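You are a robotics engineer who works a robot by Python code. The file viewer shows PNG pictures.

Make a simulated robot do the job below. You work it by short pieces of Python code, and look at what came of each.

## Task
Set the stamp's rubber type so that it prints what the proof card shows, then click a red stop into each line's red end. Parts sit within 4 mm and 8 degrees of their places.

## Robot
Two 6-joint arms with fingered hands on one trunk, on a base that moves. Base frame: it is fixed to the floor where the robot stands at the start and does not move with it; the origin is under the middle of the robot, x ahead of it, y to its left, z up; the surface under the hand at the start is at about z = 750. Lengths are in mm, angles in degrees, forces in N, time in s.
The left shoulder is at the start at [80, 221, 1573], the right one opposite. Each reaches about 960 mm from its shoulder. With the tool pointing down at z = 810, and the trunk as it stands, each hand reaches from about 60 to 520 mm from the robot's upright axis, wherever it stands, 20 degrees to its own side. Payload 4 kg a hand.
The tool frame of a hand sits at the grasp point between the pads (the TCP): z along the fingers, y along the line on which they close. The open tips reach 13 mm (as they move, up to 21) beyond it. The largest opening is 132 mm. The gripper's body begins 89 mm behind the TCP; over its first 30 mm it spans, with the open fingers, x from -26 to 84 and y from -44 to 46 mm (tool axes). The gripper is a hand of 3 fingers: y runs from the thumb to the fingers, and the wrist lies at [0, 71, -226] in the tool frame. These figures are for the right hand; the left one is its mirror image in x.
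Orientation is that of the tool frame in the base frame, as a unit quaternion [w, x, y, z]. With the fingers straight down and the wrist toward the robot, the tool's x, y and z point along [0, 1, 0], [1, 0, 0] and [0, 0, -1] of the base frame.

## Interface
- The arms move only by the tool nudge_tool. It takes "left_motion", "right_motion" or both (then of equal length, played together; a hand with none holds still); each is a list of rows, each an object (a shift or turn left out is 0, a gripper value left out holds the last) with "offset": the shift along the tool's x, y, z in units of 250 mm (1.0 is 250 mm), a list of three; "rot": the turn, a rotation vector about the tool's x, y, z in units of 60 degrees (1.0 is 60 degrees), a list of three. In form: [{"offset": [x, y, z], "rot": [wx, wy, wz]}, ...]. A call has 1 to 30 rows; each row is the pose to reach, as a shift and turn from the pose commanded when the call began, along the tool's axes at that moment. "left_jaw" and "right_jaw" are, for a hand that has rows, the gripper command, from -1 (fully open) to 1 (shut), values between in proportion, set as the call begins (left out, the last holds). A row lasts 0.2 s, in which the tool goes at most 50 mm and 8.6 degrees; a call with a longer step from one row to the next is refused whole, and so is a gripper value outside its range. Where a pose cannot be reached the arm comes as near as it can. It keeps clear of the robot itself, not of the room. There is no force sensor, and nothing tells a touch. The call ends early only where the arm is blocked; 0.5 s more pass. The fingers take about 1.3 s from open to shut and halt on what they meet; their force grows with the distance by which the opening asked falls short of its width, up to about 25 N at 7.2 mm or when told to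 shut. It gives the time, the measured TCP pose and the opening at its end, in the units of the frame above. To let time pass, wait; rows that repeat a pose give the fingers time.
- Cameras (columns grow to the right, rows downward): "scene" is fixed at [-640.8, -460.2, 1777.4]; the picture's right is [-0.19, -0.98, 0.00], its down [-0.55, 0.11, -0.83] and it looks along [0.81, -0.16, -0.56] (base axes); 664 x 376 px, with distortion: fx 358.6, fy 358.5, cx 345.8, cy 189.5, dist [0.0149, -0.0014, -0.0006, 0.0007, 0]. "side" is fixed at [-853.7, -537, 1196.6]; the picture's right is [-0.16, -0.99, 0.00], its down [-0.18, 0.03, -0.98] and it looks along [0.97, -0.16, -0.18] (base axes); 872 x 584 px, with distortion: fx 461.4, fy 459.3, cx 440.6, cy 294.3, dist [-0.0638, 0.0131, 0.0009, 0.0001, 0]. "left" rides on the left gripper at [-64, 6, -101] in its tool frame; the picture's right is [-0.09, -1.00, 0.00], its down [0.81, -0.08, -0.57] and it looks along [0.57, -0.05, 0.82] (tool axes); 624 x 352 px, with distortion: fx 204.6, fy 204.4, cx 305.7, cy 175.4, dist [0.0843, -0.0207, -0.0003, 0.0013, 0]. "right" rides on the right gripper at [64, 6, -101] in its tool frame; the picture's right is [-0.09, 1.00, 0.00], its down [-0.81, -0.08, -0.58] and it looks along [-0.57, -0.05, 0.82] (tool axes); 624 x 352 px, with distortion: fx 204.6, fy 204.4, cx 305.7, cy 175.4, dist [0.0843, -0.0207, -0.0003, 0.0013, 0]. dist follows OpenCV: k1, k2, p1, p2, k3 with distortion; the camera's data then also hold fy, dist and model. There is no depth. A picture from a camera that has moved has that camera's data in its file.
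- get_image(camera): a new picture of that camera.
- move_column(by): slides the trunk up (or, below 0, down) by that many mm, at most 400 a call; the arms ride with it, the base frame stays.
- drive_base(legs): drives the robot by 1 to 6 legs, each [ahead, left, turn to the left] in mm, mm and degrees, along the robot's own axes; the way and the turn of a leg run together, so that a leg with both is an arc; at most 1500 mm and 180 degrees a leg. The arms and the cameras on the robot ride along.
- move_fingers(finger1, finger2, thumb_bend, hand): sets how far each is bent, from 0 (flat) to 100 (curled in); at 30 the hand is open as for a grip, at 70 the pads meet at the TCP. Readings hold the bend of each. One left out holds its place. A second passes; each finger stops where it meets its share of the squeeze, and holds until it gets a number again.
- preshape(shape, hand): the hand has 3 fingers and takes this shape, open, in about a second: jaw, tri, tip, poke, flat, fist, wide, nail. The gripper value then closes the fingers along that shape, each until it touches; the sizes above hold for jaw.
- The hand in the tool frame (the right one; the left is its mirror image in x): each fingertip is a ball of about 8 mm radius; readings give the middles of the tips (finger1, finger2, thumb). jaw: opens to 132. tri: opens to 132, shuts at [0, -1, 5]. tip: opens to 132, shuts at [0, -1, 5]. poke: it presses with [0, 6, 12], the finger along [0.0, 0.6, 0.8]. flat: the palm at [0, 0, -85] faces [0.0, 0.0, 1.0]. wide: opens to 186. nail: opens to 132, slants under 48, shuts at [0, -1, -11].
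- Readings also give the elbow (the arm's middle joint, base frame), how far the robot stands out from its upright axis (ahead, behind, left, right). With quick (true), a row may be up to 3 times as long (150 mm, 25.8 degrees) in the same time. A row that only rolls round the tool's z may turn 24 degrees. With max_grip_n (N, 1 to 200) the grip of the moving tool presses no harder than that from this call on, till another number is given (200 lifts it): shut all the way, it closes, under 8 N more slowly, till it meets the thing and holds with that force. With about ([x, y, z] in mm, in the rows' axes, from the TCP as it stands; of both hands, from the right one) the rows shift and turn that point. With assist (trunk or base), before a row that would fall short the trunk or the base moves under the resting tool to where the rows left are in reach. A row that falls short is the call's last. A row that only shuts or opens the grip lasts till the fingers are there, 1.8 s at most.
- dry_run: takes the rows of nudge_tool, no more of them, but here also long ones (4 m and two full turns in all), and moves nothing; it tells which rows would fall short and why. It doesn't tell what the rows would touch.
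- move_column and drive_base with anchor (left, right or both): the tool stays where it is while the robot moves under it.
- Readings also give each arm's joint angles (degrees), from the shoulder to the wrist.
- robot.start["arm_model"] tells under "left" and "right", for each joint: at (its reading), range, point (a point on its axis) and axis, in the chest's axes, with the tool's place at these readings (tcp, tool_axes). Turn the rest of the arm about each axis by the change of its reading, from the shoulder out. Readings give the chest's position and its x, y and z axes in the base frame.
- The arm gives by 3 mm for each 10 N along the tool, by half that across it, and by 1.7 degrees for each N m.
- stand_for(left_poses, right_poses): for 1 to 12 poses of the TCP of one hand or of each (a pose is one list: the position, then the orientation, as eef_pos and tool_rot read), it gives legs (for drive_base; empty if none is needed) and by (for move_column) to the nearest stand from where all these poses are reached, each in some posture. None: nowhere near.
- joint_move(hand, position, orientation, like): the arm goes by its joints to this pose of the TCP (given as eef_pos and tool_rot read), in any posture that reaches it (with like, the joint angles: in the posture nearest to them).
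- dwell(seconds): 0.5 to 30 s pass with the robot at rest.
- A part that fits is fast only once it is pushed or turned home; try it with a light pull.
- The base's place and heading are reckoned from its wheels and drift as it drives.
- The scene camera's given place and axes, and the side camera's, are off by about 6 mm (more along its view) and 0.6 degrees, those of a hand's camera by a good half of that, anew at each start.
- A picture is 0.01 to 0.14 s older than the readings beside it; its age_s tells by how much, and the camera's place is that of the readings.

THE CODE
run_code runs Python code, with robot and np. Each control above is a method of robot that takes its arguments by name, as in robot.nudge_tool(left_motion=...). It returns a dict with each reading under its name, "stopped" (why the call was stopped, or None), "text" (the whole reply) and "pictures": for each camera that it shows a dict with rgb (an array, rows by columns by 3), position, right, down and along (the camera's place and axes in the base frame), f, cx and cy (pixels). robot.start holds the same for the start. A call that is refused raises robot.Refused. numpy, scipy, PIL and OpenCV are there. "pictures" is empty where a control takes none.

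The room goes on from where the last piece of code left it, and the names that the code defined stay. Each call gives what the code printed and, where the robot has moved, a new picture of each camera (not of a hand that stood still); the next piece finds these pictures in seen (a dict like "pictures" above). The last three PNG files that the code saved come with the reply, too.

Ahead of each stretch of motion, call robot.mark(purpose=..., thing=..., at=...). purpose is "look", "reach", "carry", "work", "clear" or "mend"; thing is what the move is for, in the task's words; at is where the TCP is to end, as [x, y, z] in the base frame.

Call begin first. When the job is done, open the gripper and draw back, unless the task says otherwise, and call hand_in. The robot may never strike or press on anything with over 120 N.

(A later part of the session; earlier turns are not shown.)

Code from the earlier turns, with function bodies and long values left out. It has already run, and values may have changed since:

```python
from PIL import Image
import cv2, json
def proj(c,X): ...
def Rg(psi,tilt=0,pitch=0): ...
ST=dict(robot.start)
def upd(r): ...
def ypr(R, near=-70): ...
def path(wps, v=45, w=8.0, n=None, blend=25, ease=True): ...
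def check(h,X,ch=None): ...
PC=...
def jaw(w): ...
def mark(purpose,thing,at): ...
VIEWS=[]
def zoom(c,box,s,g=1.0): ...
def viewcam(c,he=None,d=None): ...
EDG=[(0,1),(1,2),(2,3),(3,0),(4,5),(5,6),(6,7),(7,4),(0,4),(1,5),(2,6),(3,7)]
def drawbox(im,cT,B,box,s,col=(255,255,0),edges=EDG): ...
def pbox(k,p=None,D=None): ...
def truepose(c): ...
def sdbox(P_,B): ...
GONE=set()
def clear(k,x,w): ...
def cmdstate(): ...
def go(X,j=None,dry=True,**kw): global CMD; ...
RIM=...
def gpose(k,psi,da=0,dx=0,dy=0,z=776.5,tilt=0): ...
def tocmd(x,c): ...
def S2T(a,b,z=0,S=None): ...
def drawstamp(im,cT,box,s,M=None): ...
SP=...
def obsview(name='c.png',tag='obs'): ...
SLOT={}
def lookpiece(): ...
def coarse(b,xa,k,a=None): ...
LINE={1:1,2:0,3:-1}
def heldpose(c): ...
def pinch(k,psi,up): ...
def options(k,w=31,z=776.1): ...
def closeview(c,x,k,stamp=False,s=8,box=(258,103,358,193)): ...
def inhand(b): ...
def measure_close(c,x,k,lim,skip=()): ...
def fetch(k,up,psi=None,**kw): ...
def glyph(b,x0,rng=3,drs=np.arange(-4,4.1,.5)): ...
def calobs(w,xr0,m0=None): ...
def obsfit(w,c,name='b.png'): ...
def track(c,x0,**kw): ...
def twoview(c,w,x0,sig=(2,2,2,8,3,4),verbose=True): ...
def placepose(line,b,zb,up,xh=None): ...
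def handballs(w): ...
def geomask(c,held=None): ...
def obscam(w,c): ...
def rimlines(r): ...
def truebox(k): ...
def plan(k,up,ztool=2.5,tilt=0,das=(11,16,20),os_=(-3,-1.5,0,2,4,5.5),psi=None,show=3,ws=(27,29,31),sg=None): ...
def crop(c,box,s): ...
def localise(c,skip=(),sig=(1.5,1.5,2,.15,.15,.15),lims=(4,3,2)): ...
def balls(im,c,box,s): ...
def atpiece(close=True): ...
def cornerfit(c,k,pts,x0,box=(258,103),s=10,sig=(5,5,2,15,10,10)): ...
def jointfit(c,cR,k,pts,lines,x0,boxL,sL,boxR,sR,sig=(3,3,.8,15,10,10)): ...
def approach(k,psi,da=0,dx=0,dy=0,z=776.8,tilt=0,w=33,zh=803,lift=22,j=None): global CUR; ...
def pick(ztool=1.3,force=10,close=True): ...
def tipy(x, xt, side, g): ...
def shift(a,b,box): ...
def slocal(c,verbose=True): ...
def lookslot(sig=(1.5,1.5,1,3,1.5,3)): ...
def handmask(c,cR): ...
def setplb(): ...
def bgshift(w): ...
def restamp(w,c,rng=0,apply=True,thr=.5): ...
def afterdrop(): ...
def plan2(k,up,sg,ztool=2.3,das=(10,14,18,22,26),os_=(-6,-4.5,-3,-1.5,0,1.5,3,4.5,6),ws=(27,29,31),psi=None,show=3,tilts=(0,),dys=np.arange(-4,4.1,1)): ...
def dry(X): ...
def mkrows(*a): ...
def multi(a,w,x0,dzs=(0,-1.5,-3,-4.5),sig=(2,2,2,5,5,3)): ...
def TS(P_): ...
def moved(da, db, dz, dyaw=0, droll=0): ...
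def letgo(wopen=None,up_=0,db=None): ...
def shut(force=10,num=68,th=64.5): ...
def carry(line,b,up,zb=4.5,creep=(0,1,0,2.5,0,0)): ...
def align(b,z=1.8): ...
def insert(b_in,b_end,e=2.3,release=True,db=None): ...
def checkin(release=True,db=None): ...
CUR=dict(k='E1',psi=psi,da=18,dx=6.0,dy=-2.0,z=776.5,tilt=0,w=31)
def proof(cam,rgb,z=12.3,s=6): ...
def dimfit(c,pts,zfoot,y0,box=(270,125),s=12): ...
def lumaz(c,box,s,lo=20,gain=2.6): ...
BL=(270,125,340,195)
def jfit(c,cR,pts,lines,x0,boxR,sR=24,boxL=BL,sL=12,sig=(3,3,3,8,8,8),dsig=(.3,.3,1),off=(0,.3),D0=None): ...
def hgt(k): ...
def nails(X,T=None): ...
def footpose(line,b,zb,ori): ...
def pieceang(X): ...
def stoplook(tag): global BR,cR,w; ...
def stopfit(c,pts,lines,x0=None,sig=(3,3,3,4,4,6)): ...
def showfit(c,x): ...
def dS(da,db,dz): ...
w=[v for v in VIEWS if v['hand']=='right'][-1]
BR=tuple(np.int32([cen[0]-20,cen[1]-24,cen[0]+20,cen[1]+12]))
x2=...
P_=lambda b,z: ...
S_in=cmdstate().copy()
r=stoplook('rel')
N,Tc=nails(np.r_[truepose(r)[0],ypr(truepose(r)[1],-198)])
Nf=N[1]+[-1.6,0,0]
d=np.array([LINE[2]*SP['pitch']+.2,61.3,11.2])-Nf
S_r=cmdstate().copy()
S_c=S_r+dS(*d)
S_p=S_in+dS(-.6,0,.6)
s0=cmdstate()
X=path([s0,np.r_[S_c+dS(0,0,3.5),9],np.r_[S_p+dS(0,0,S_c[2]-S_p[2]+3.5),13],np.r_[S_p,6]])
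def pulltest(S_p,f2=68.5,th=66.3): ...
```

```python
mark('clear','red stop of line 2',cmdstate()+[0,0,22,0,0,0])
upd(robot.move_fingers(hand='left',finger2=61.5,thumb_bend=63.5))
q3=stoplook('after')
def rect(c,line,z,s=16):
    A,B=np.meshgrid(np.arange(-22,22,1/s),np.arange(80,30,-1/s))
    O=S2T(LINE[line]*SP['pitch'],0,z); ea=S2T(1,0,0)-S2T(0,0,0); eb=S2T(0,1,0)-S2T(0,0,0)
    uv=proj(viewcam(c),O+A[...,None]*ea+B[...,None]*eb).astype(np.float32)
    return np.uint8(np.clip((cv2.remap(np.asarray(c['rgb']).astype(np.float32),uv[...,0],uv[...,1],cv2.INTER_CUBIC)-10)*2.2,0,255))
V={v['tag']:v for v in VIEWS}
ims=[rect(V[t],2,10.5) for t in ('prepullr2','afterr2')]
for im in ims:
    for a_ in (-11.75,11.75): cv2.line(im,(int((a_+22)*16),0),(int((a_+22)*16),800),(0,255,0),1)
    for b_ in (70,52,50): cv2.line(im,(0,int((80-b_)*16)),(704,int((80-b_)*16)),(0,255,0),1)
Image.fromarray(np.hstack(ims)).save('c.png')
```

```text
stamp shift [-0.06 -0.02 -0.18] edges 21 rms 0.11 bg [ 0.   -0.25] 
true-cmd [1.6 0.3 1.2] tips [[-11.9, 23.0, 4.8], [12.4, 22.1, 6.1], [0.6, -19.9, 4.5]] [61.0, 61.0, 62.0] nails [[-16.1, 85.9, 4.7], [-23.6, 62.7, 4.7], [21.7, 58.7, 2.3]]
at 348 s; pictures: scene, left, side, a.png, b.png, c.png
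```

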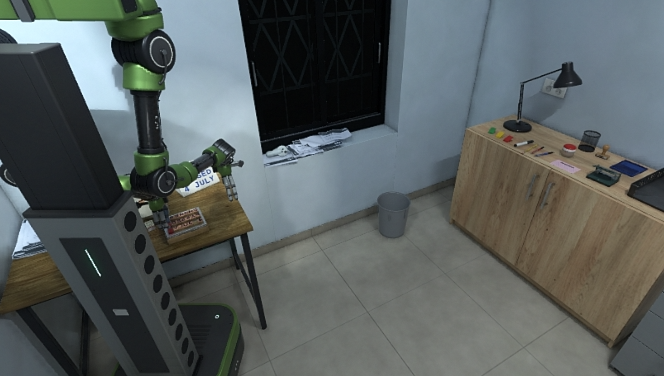

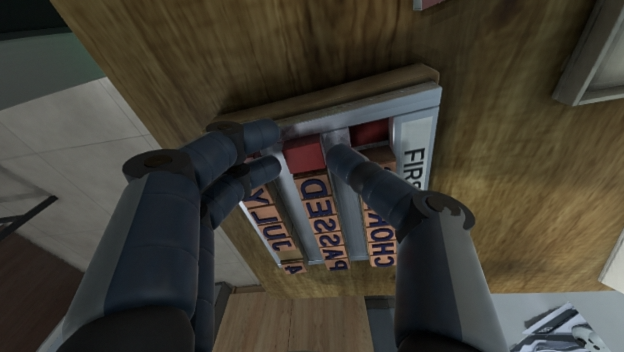

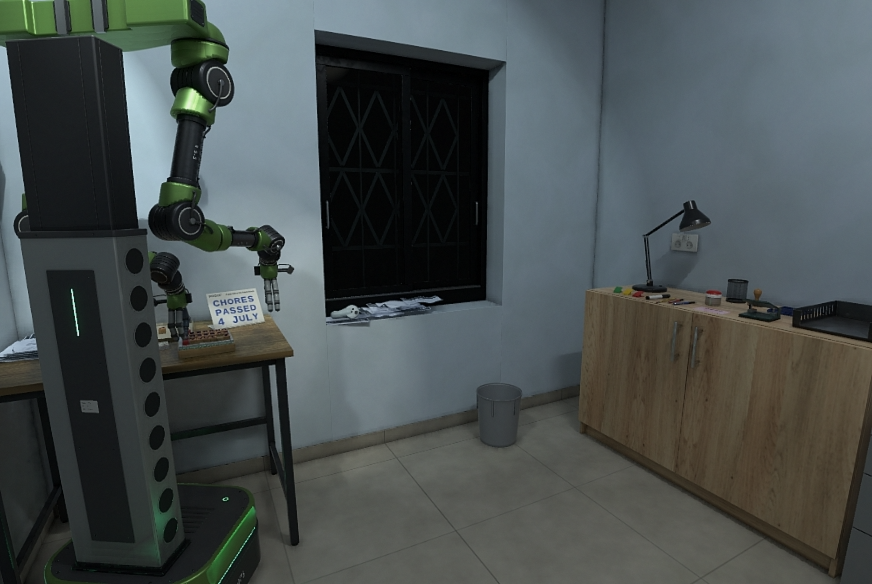

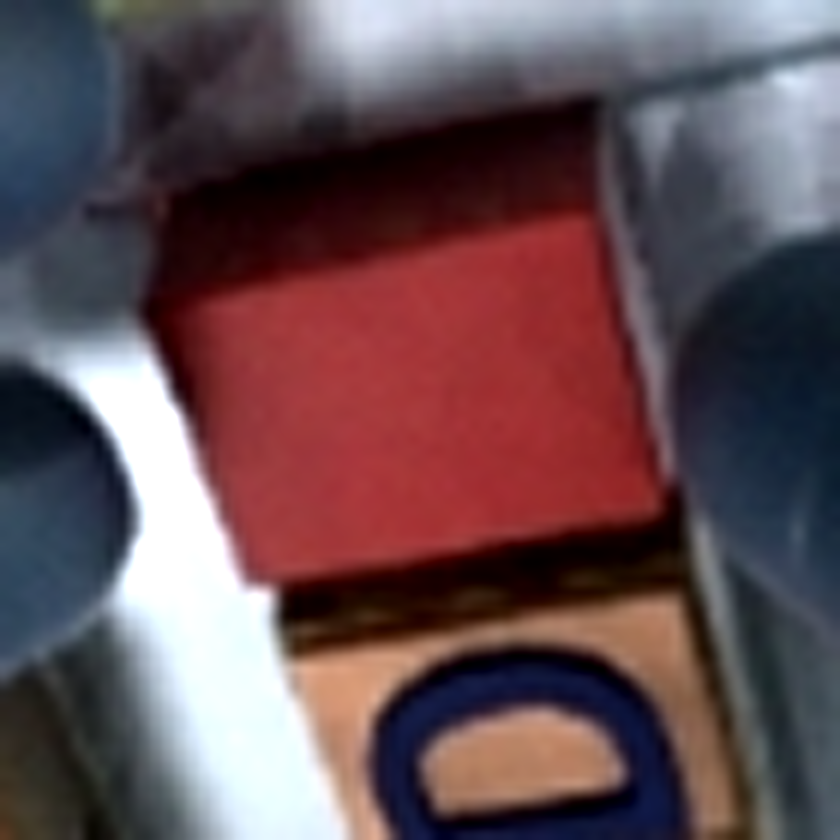

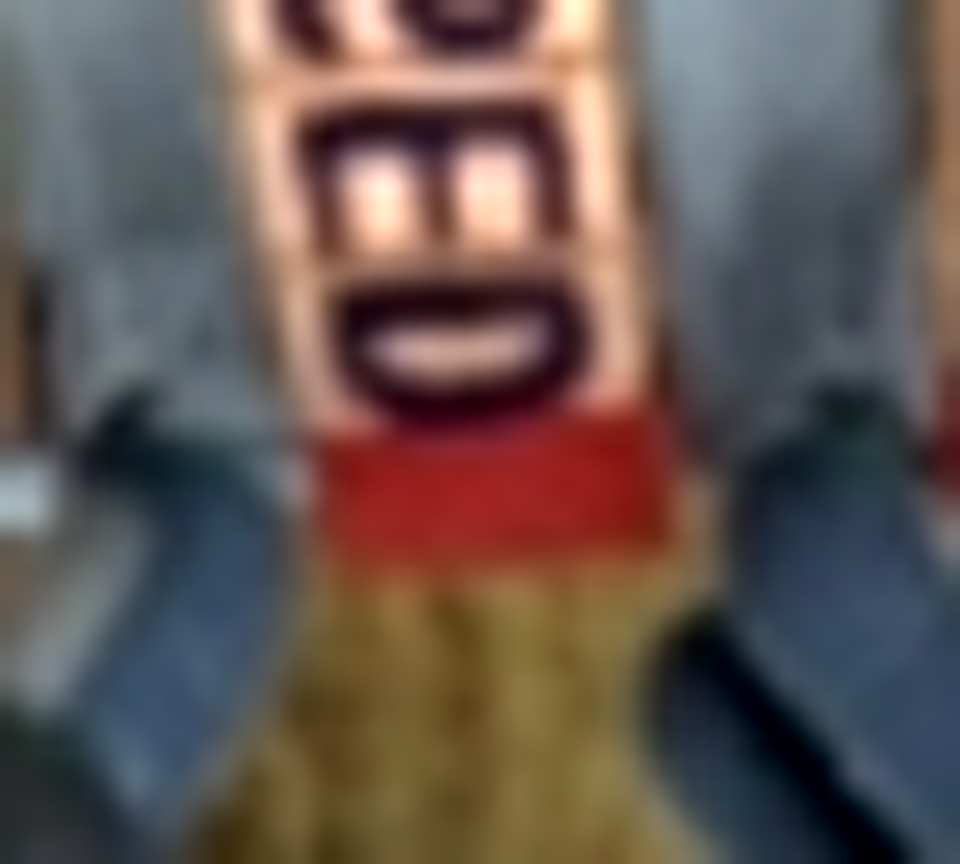

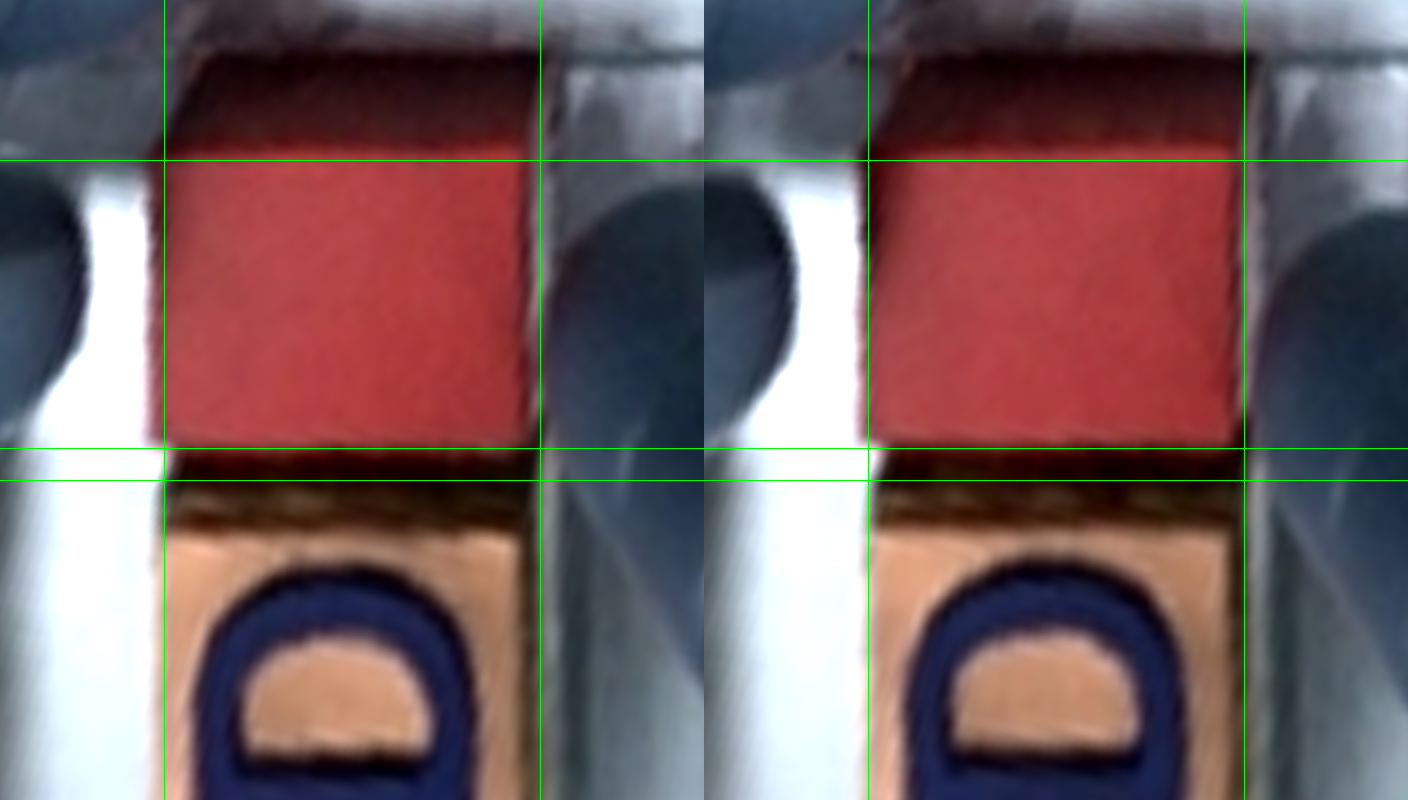

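```python
SLOT['r2']=(0,61.4); setplb()
print({k:np.round(PC[k],1) for k in PC if k not in GONE})
psi3=PC['r3'][2]-180
G=gpose('r3',psi3,-18,-5.9,-5,783.8); print(G,check('left',[G])[0],clear('r3',G,31))
approach('r3',psi3,da=-18,dx=-5.9,dy=-5,z=783.8,w=31)
w=obsview()
```

```text
{'r3': array([ 886.8, -159.9,   85.3]), 'F': array([1004. ,   38.6,  -89.6]), '7': array([957.5, -74.5, -90. ]), 'B': array([1053.1, -129.5,  -88.5])}
[ 881.34 -154.47  783.8  -112.72    0.      0.  ] [20.11] ('rimR', 2.0)
transit (0, 1, 0, 0) margin 17.8 wall 221 rows 14
t 351.7 rows 14 margin 17 read-cmd [ 1.3  0.5  0.7 -0.   0.1  0. ] open 30.6 chest 1538.6
r3 moved [ 0.3  1.4 -8.6] n 12 rms 0.49 true-cmd [ 0.5 -0.3  0.8] d [-0.15 -1.14 -0.07 -0.07 -0.02  0.03]
at 352 s; pictures: scene, left, side, a.png, c.png
```

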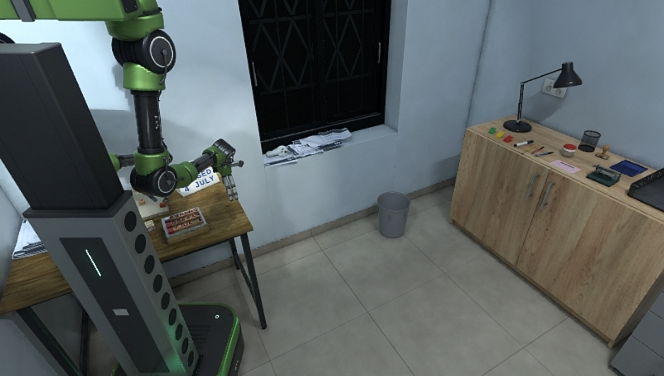

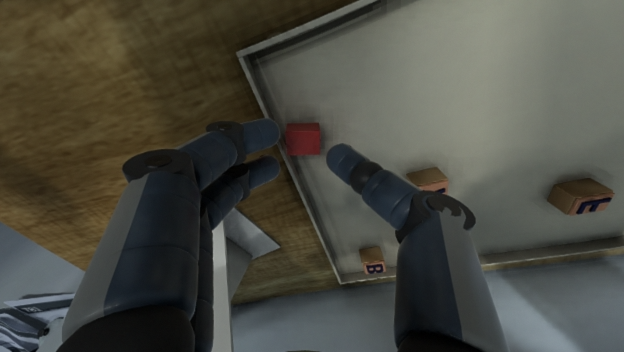

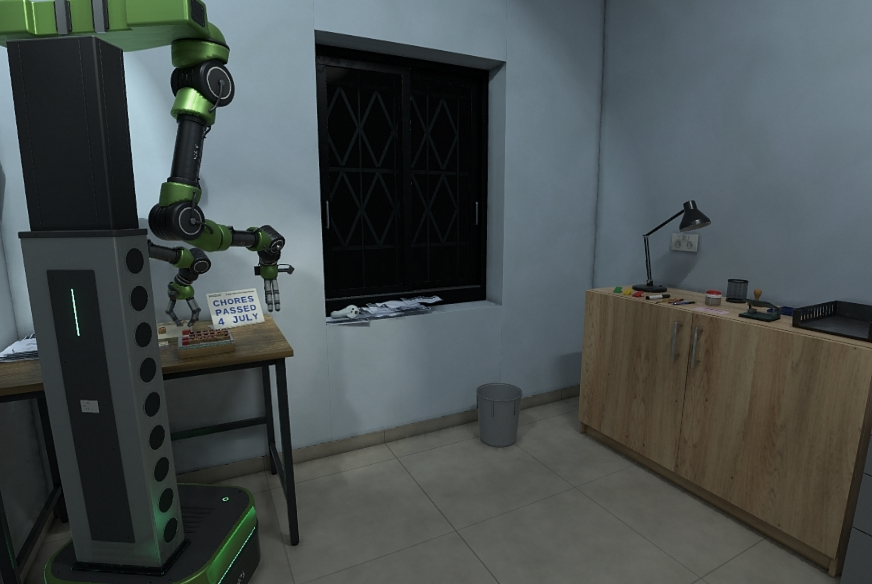

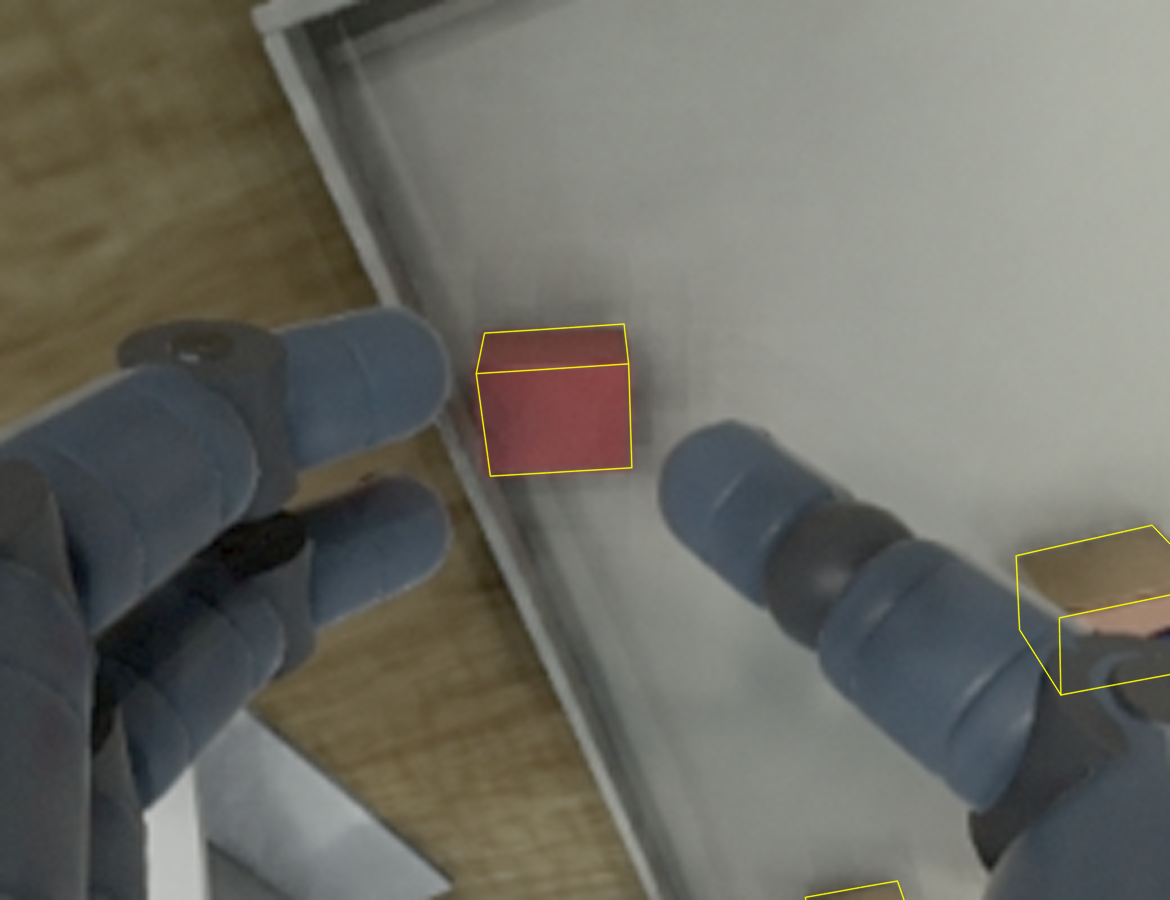

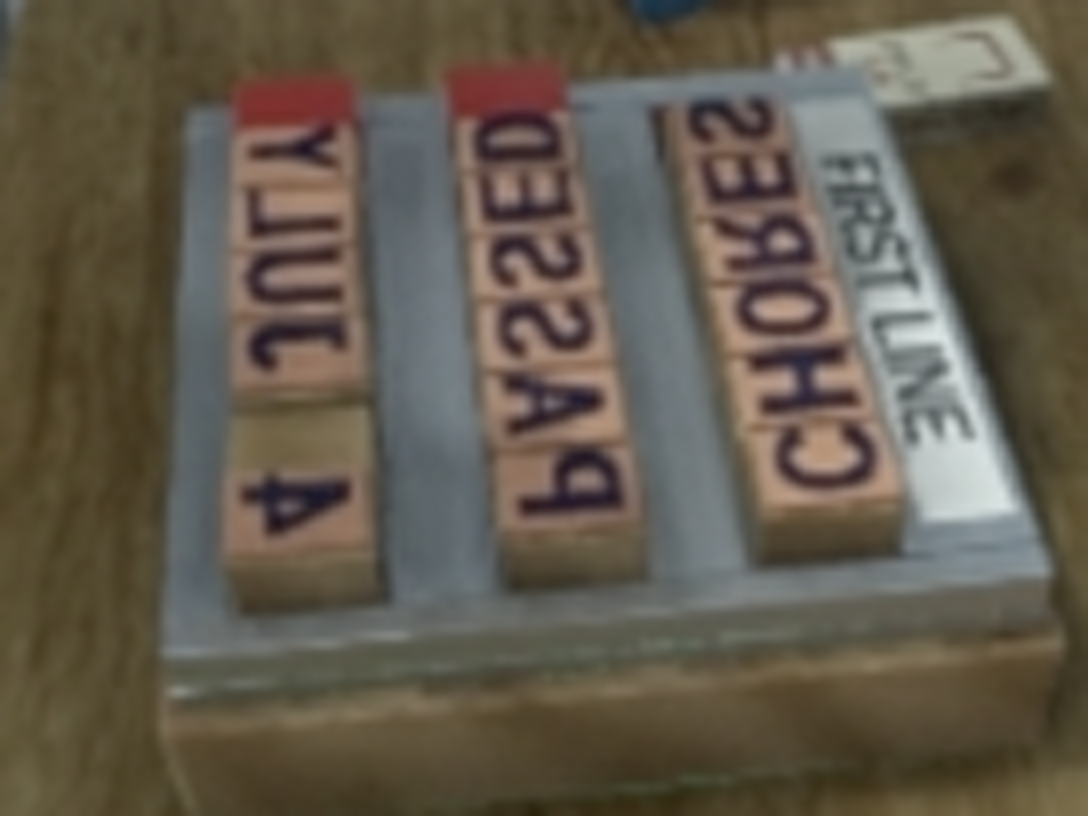

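```python
c=CUR['view']; box=np.array([230,40,380,230]); im=zoom(c,box,6,1.4); drawbox(im,viewcam(c),RIM['rimR'],box,6,edges=EDG[4:8]); drawbox(im,viewcam(c),pbox('r3'),box,6); Image.fromarray(im).save('a.png')
print(PC['r3'],CUR['psi'],CUR['ok'])
psi3=PC['r3'][2]-180; ax=np.array([np.cos(np.radians(PC['r3'][2])),np.sin(np.radians(PC['r3'][2])),0,0,0,0])
G0=gpose('r3',psi3,-18,-5.9,-4.5,783.8); print(G0,clear('r3',G0,31))
old=list(PC['r3']); PC['r3']=[old[0]+ax[0]*12,old[1]+ax[1]*12,old[2]]; G1=gpose('r3',psi3,-18,-5.9,-2,775.5); print(G1,clear('r3',G1,30)); PC['r3']=old
H=handballs(31); Pn=G0[:3]+H[:,:3]@Rg(*G0[3:]).T
for s_ in range(0,8): 
    d_=sdbox(Pn+ax[:3]*s_,truebox('r3')-[0,0,.4])-H[:,3]; print(s_,d_.min().round(1),H[d_.argmin()])
```

```text
[np.float64(887.0989152597948), np.float64(-158.52014430904856), np.float64(76.69984385439285)] -103.30015614560715 True
[ 882.39 -152.78  783.8  -121.3     0.      0.  ] ('rimR', 1.5)
[ 884.58 -143.54  775.5  -121.3     0.      0.  ] ('rimR', 0.5)
0 4.3 [12.  23.8  5.   8. ]
1 3.5 [12.  23.8  5.   8. ]
2 2.8 [12.  23.8  5.   8. ]
3 2.0 [12.  23.8  5.   8. ]
4 1.4 [12.  23.8  5.   8. ]
5 0.8 [12.  23.8  5.   8. ]
6 0.3 [12.  23.8  5.   8. ]
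7 -0.1 [12.  23.8  5.   8. ]
at 352 s; pictures: a.png
```

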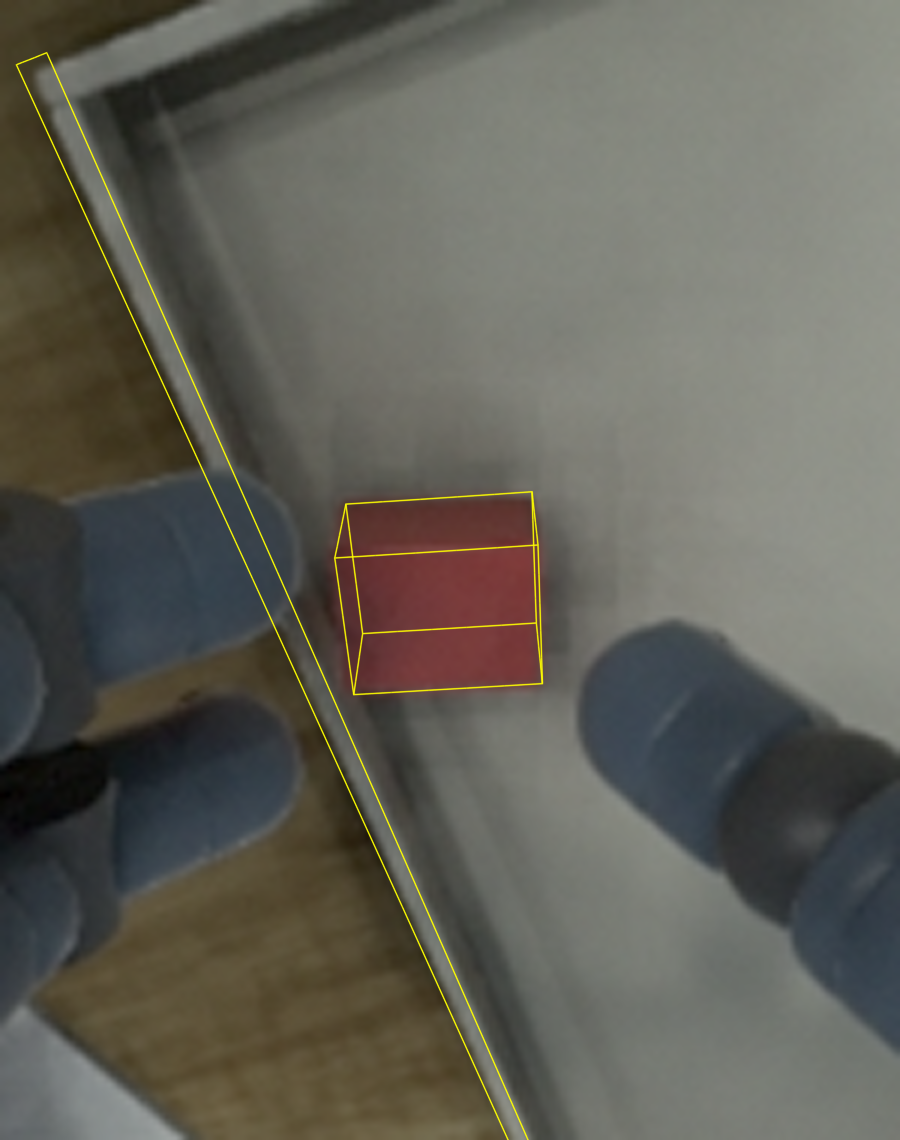

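```python
G0=gpose('r3',psi3,-18,-5.9,-6,784.0); Gc=tocmd(G0,c); s0=cmdstate(); Ge=Gc+ax*21.3
mark('work','draw the red stop clear of the tray rim',G0+ax*21.3)
mid=Gc.copy(); mid[2]=s0[2]-9
X=path([s0,np.r_[mid,12],np.r_[Gc-ax*.8+[0,0,-.2,0,0,0],8],np.r_[Gc+ax*3,4],np.r_[Ge,8]]); print((X-Gc).round(1))
go(X,j=jaw(31))
PC['r3']=[old[0]+ax[0]*16,old[1]+ax[1]*16,old[2]]; CUR.update(psi=psi3,dy=-2,z=775.5)
c=lookpiece(); print(PC['r3'])
```

```text
[[-0.5 -2.  15.7  4.9  0.1 -0.1]
 [-0.1 -0.5  8.3  0.8  0.  -0. ]
 [ 0.   0.1  2.   0.   0.  -0. ]
 [ 0.8  3.4  0.1 -0.  -0.  -0. ]
 [ 2.4  9.9 -0.  -0.  -0.  -0. ]
 [ 4.  16.9 -0.  -0.  -0.  -0. ]
 [ 4.9 20.7  0.   0.   0.   0. ]]
t 353.5 rows 7 margin 19 read-cmd [ 1.3  0.4 -0.1  0.1  0.  -0.1] open 30.0 chest 1538.6
r3 moved [ 0.6  2.3 -2.6] n 10 rms 0.49 true-cmd [ 1.1 -0.5 -0. ] d [ 0.18 -0.88  0.12 -0.06 -0.01  0.06]
[np.float64(891.3432517698917), np.float64(-140.62858543137673), np.float64(74.12295797275983)]
at 354 s; pictures: scene, left, side, a.png
```

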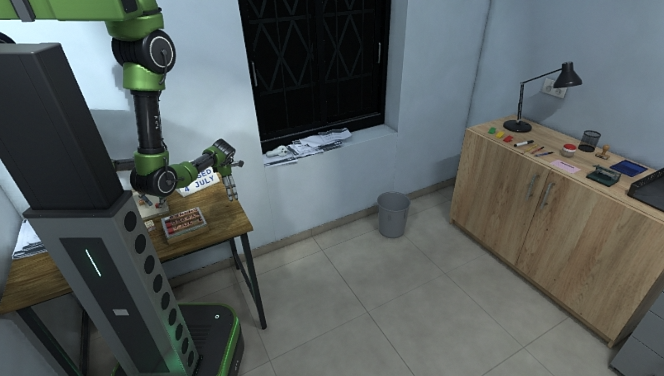

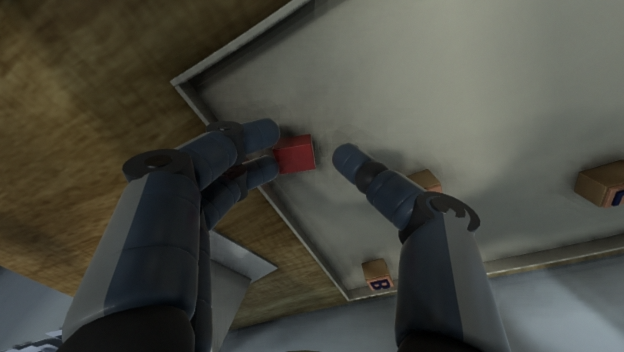

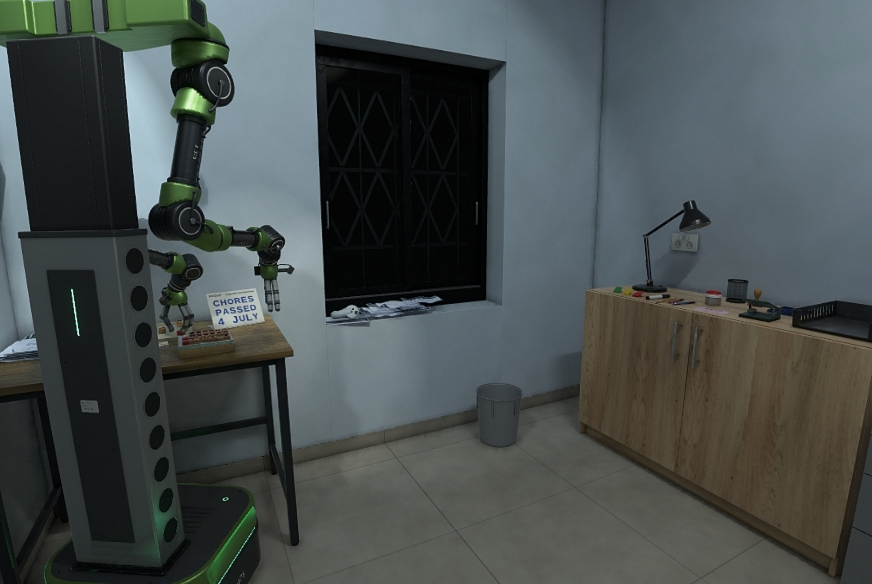

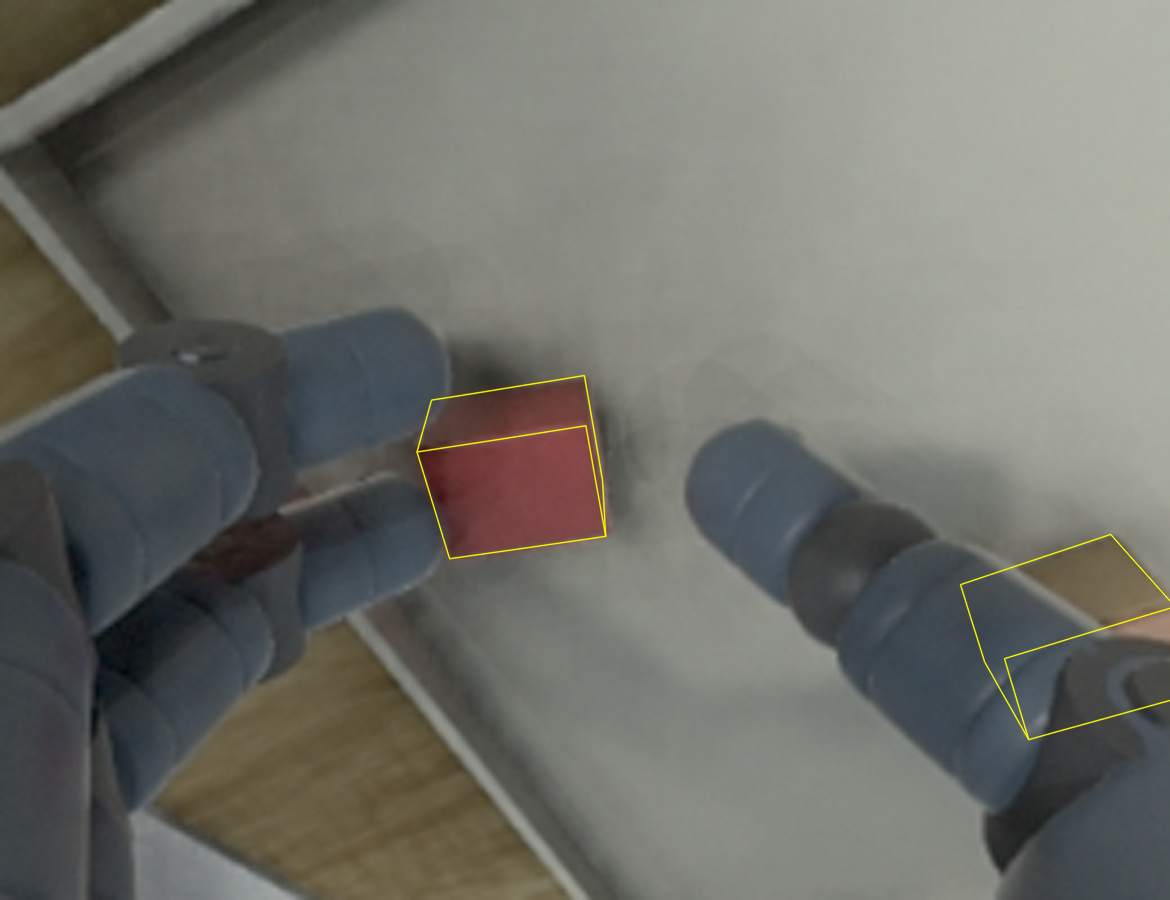

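```python
psi3=PC['r3'][2]-180; CUR['psi']=psi3
G=gpose('r3',psi3,-18,-5.9,-1.8,775.5); print(clear('r3',G,31)); Gc=tocmd(G,c); s0=cmdstate(); print(Gc-s0)
mark('reach','red stop',G)
mid=Gc.copy(); mid[2]=s0[2]-2
X=path([s0,np.r_[mid,6],np.r_[Gc,6]]); print((X-Gc).round(1))
go(X); CUR['G']=G; atpiece(close=False)
```

```text
('rimR', 5.0)
[-2.09 -6.51 -7.66 -2.7   0.07 -0.02]
[[ 1.5  4.5  7.   1.9 -0.   0. ]
 [ 0.5  1.5  5.2  0.6 -0.   0. ]
 [ 0.   0.2  2.1  0.1 -0.   0. ]
 [ 0.   0.   0.   0.   0.   0. ]]
t 354.7 rows 4 margin 25 read-cmd [ 0.9 -0.5 -0.   0.4 -0.2  0. ] open 29.2 chest 1538.6
{'7': 7, 'B': 7} d [-0.24 -0.57 -0.09 -0.02 -0.02  0.01] p0 [ 885.7 -136.6  775.9] true [ 885.5 -137.2  775.8] sd [0.5  0.29 0.49 0.12 0.11 0.11]
in hand [  6.04  -0.48   3.42  -0.19   0.29 -17.86] n 25 rms 0.33
too high by 0.3
NOT CLOSED [  6.8   -0.4    3.94  -0.18   0.23 -17.74]
at 355 s; pictures: scene, left, side, a.png
```

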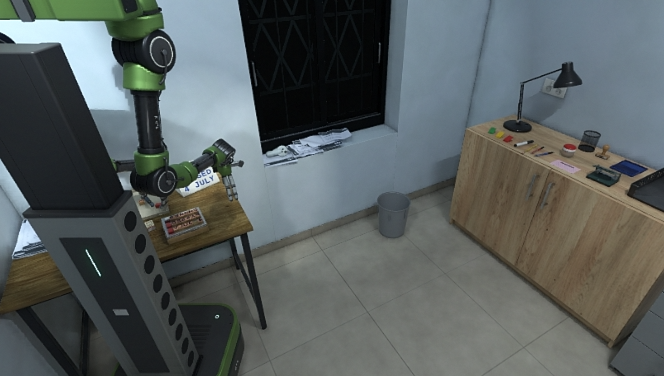

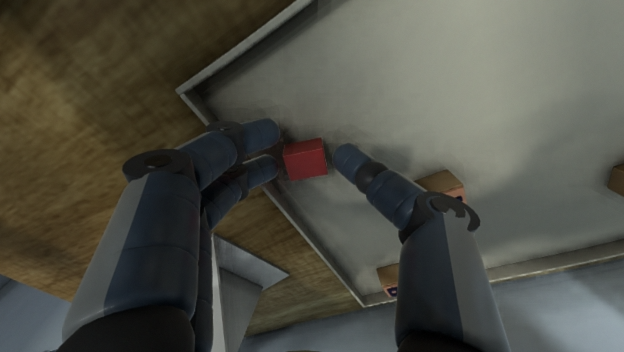

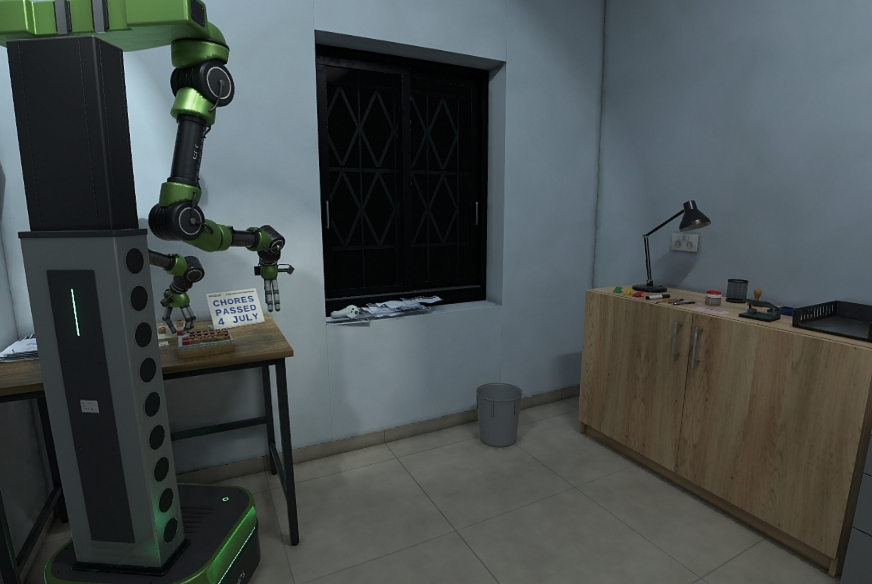

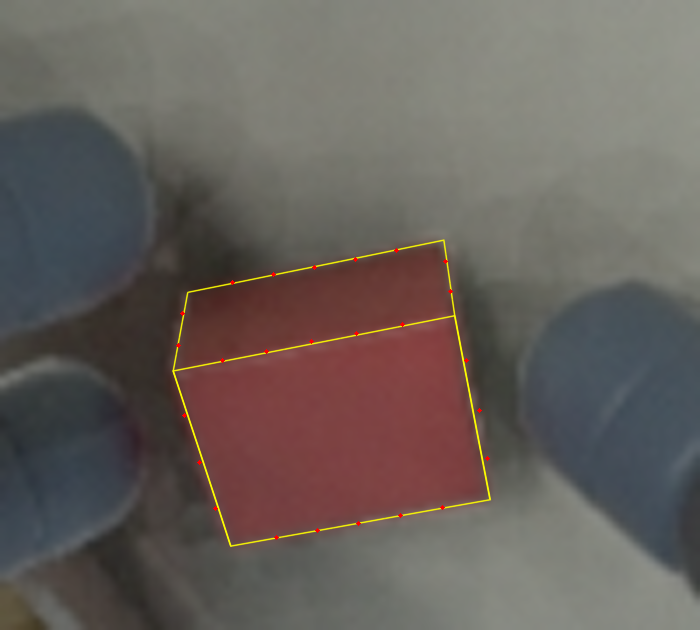

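```python
print(ST['left_fingertips']); im=shut(num=68.5,th=65.2); Image.fromarray(im).save('a.png')
```

```text
[[-11.9, 23.0, 4.8], [12.1, 24.1, 5.9], [0.1, -24.1, 4.4]]
t 356.1 [[-11.9, 23.0, 4.8], [11.9, 17.3, 7.0], [0.5, -16.9, 4.0]] [61.0, 63.0, 65.0]
coarse 0.93 [  6.64   0.82   3.42  -0.19   0.29 -19.86]
in hand [  6.59   0.77   3.07   1.29   0.77 -20.07] n 22 rms 0.16
at 356 s; pictures: scene, side, a.png
```

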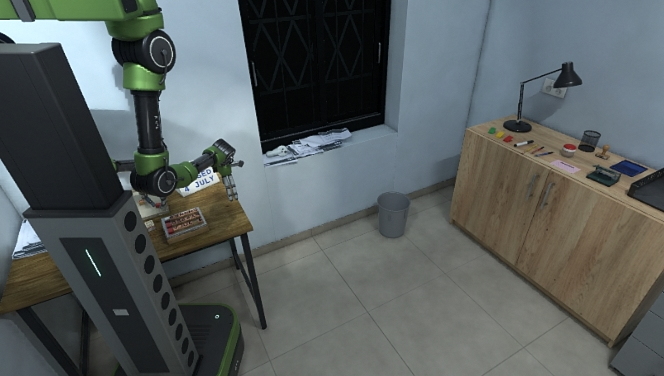

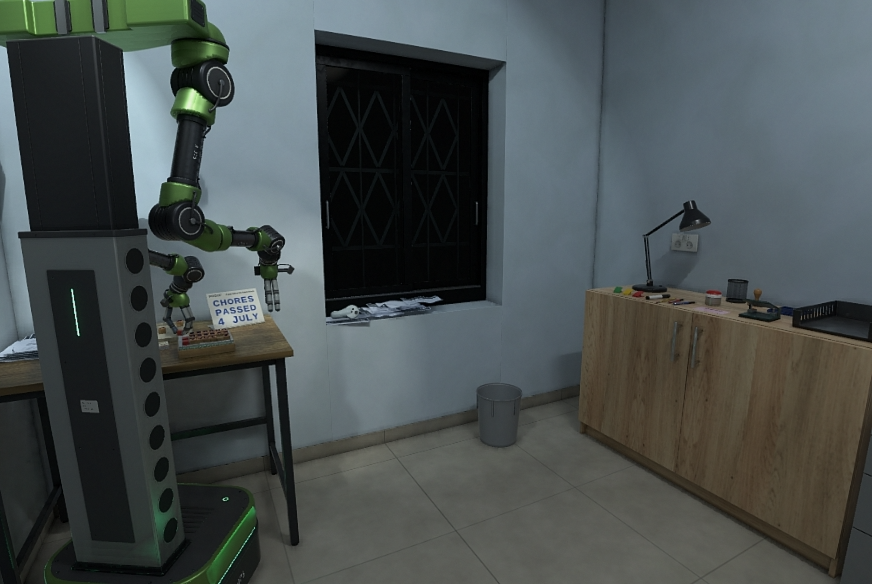

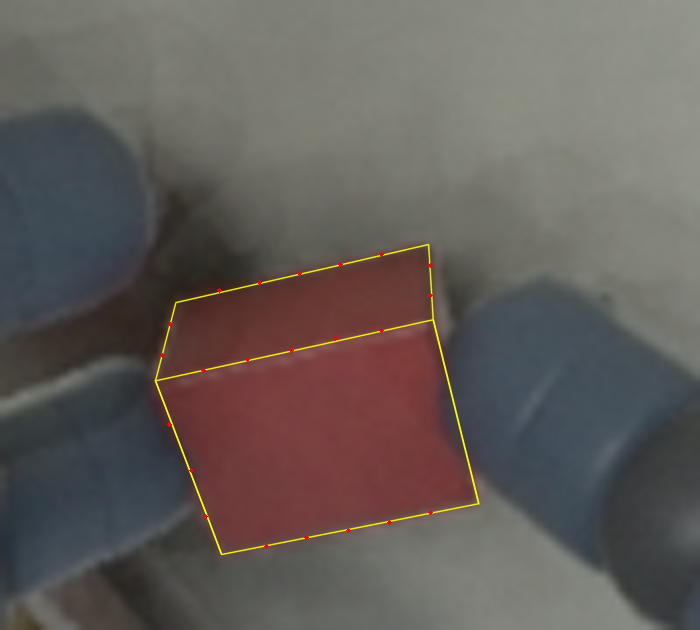

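```python
A0=0
CUR['xh']=np.array([7.3,1.5,3.8,2.5,-1.8,-21.2])
c=carry(1,62.6,-180,zb=4.5,creep=(0,0,0,0,0,0))
w=[v for v in VIEWS if v['hand']=='right'][-1]
cR=obscam(w,c); p,R=truepose(c); cen=proj(cR,p+R@CUR['xh'][:3]); BR=tuple(np.int32([cen[0]-20,cen[1]-24,cen[0]+20,cen[1]+12]))
im=lumaz(c,BL,12,15,2.2); drawstamp(im,viewcam(c),np.array(BL),12); Image.fromarray(im).save('a.png'); im=lumaz(w,BR,24,15,2.2); drawstamp(im,cR,np.array(BR),24); Image.fromarray(im).save('b.png')
```

```text
transit (0, 1, 0, 0) margin 22.5 wall 230 rows 15
t 359.6 rows 15 margin 22 read-cmd [-0.1 -1.1  1.7  0.3  0.1 -0.1] open 25.9 chest 1538.4
stamp shift [-0.04  0.12 -0.23] edges 20 rms 0.12 bg [ 0.   -0.25] 
stamp edges 7 rms 0.08 d [ 0.93  0.35 -0.05  0.   -0.01  0.04] sd [0.25 0.32 0.61]
in hand [  6.77   2.03   3.61   2.67  -2.54 -22.46] n 24 rms 0.57
foot a,b,z [-0.92 64.19  5.13] angles [ 1.61 -0.62  0.21] true-cmd [ 1.02 -0.02  1.75]
[[-11.9, 23.0, 4.8], [12.4, 19.1, 6.3], [0.0, -16.4, 5.2]] [61.0, 63.0, 67.0]
at 360 s; pictures: scene, left, side, a.png, b.png
```

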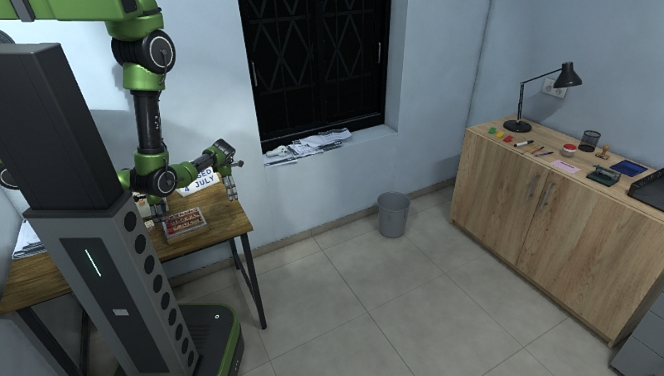

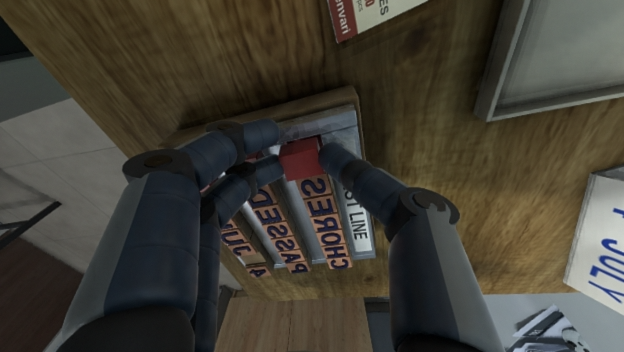

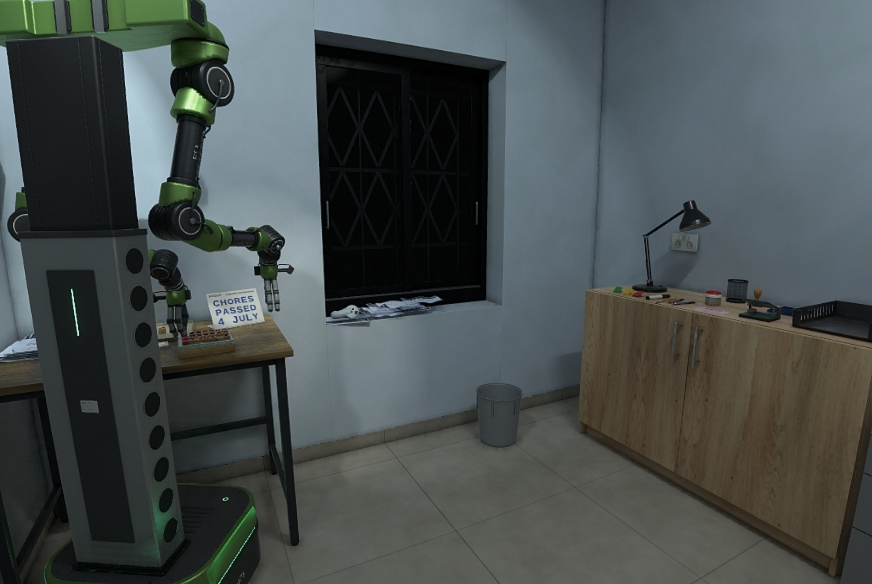

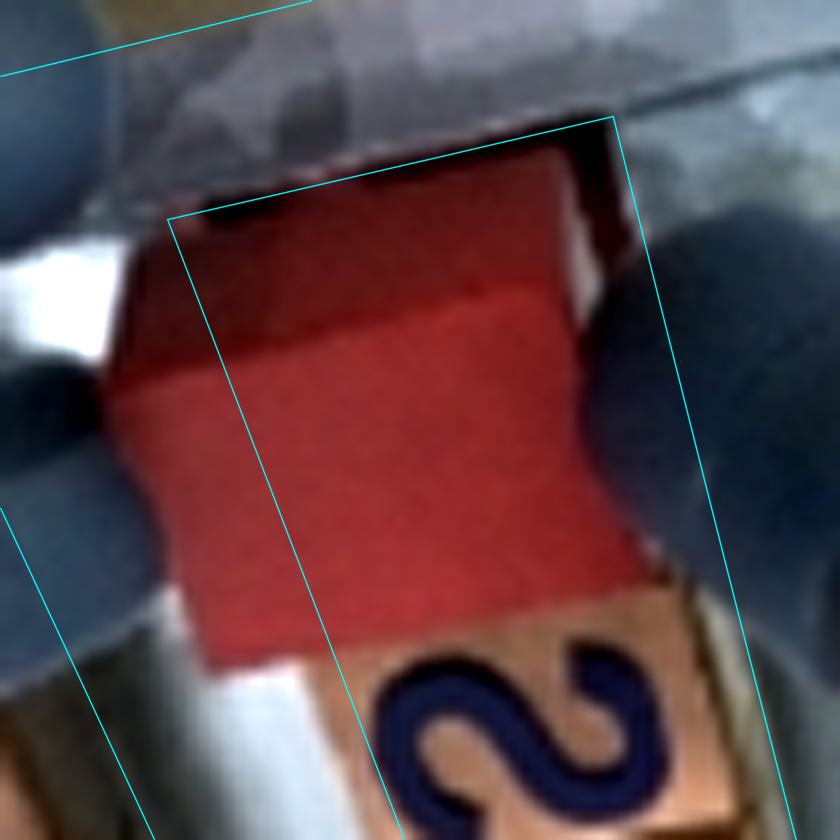

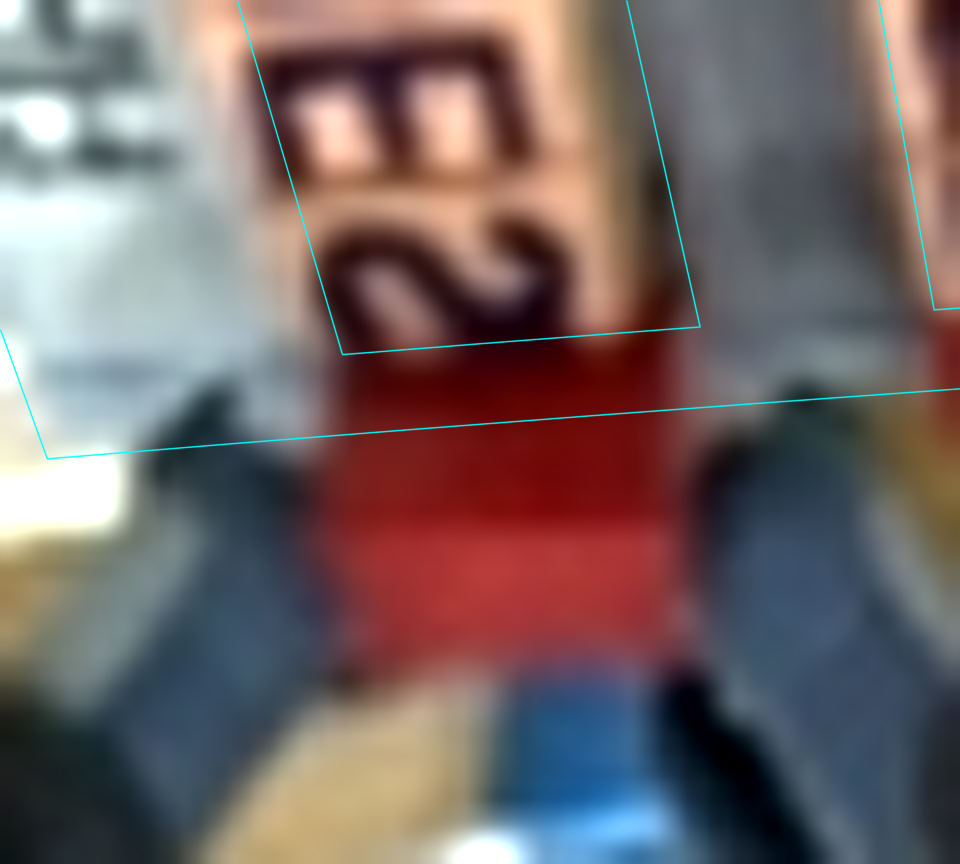

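```python
x3=stopfit(c,{1:(132,245),2:(560,143),5:(100,392),6:(560,278),4:(210,675),7:(650,580)},[((4,7),(380,530)),((4,7),(620,524)),((5,6),(400,678)),((5,6),(620,670)),((3,7),(333,400))])
showfit(c,x3)
p,R=truepose(c); ori0=ypr(R,cmdstate()[3]); print(ori0); A0=0
for do in ([0,0,0],[-1.5,-.5,0],[-2,-1.5,0],[-2,-1.5,-1]):
    Xe=footpose(1,61.2,-2,ori0+do); print(do,pieceang(Xe),nails(Xe)[0].tolist())
```

```text
[  7.03   2.08   4.24   1.13  -1.46 -20.94  18.39  23.47  14.33] 
 [-0.7  0.3 -0.5 -0.4 -1.5 -1.   1.1  0.3  1.6 -0.1 -0.3  1.1  0.3 -0.5 -0.1 -0.4 -0.7  0.1  0.   0.2 -0.4  0.3  0.3 -0.1 -0.1  0. ] 
 sd [0.12 0.09 0.17 0.58 0.62 0.4  0.02 0.02 0.02]
foot [-1.56 63.72  4.53] top [-1.15 63.78 20.33] ang [ 0.09  0.2  -1.48]
[[-13.26  54.5    6.3 ]
 [-13.26  72.9    6.3 ]
 [ 10.24  72.9    5.7 ]
 [ 10.24  54.5    5.7 ]
 [-12.86  54.6   20.7 ]
 [-12.86  73.    20.6 ]
 [ 10.54  73.    20.  ]
 [ 10.64  54.6   20.  ]]
[-198.09    2.34   -2.15]
[0, 0, 0] [ 0.09  0.2  -1.48] [[28.4, 86.3, 2.3], [23.4, 62.2, 1.6], [62.7, 60.4, -1.2]]
[-1.5, -0.5, 0] [-1.41 -0.27 -1.31] [[29.1, 86.6, 2.4], [23.4, 62.6, 1.6], [62.7, 59.8, -1.1]]
[-2, -1.5, 0] [-1.9  -1.2  -0.95] [[29.2, 86.6, 2.8], [23.4, 62.7, 1.5], [62.7, 59.6, -1.0]]
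[-2, -1.5, -1] [-1.94 -1.56 -1.88] [[29.3, 86.6, 3.1], [23.4, 62.7, 1.8], [62.7, 59.6, -1.4]]
at 360 s; pictures: a.png, b.png
```

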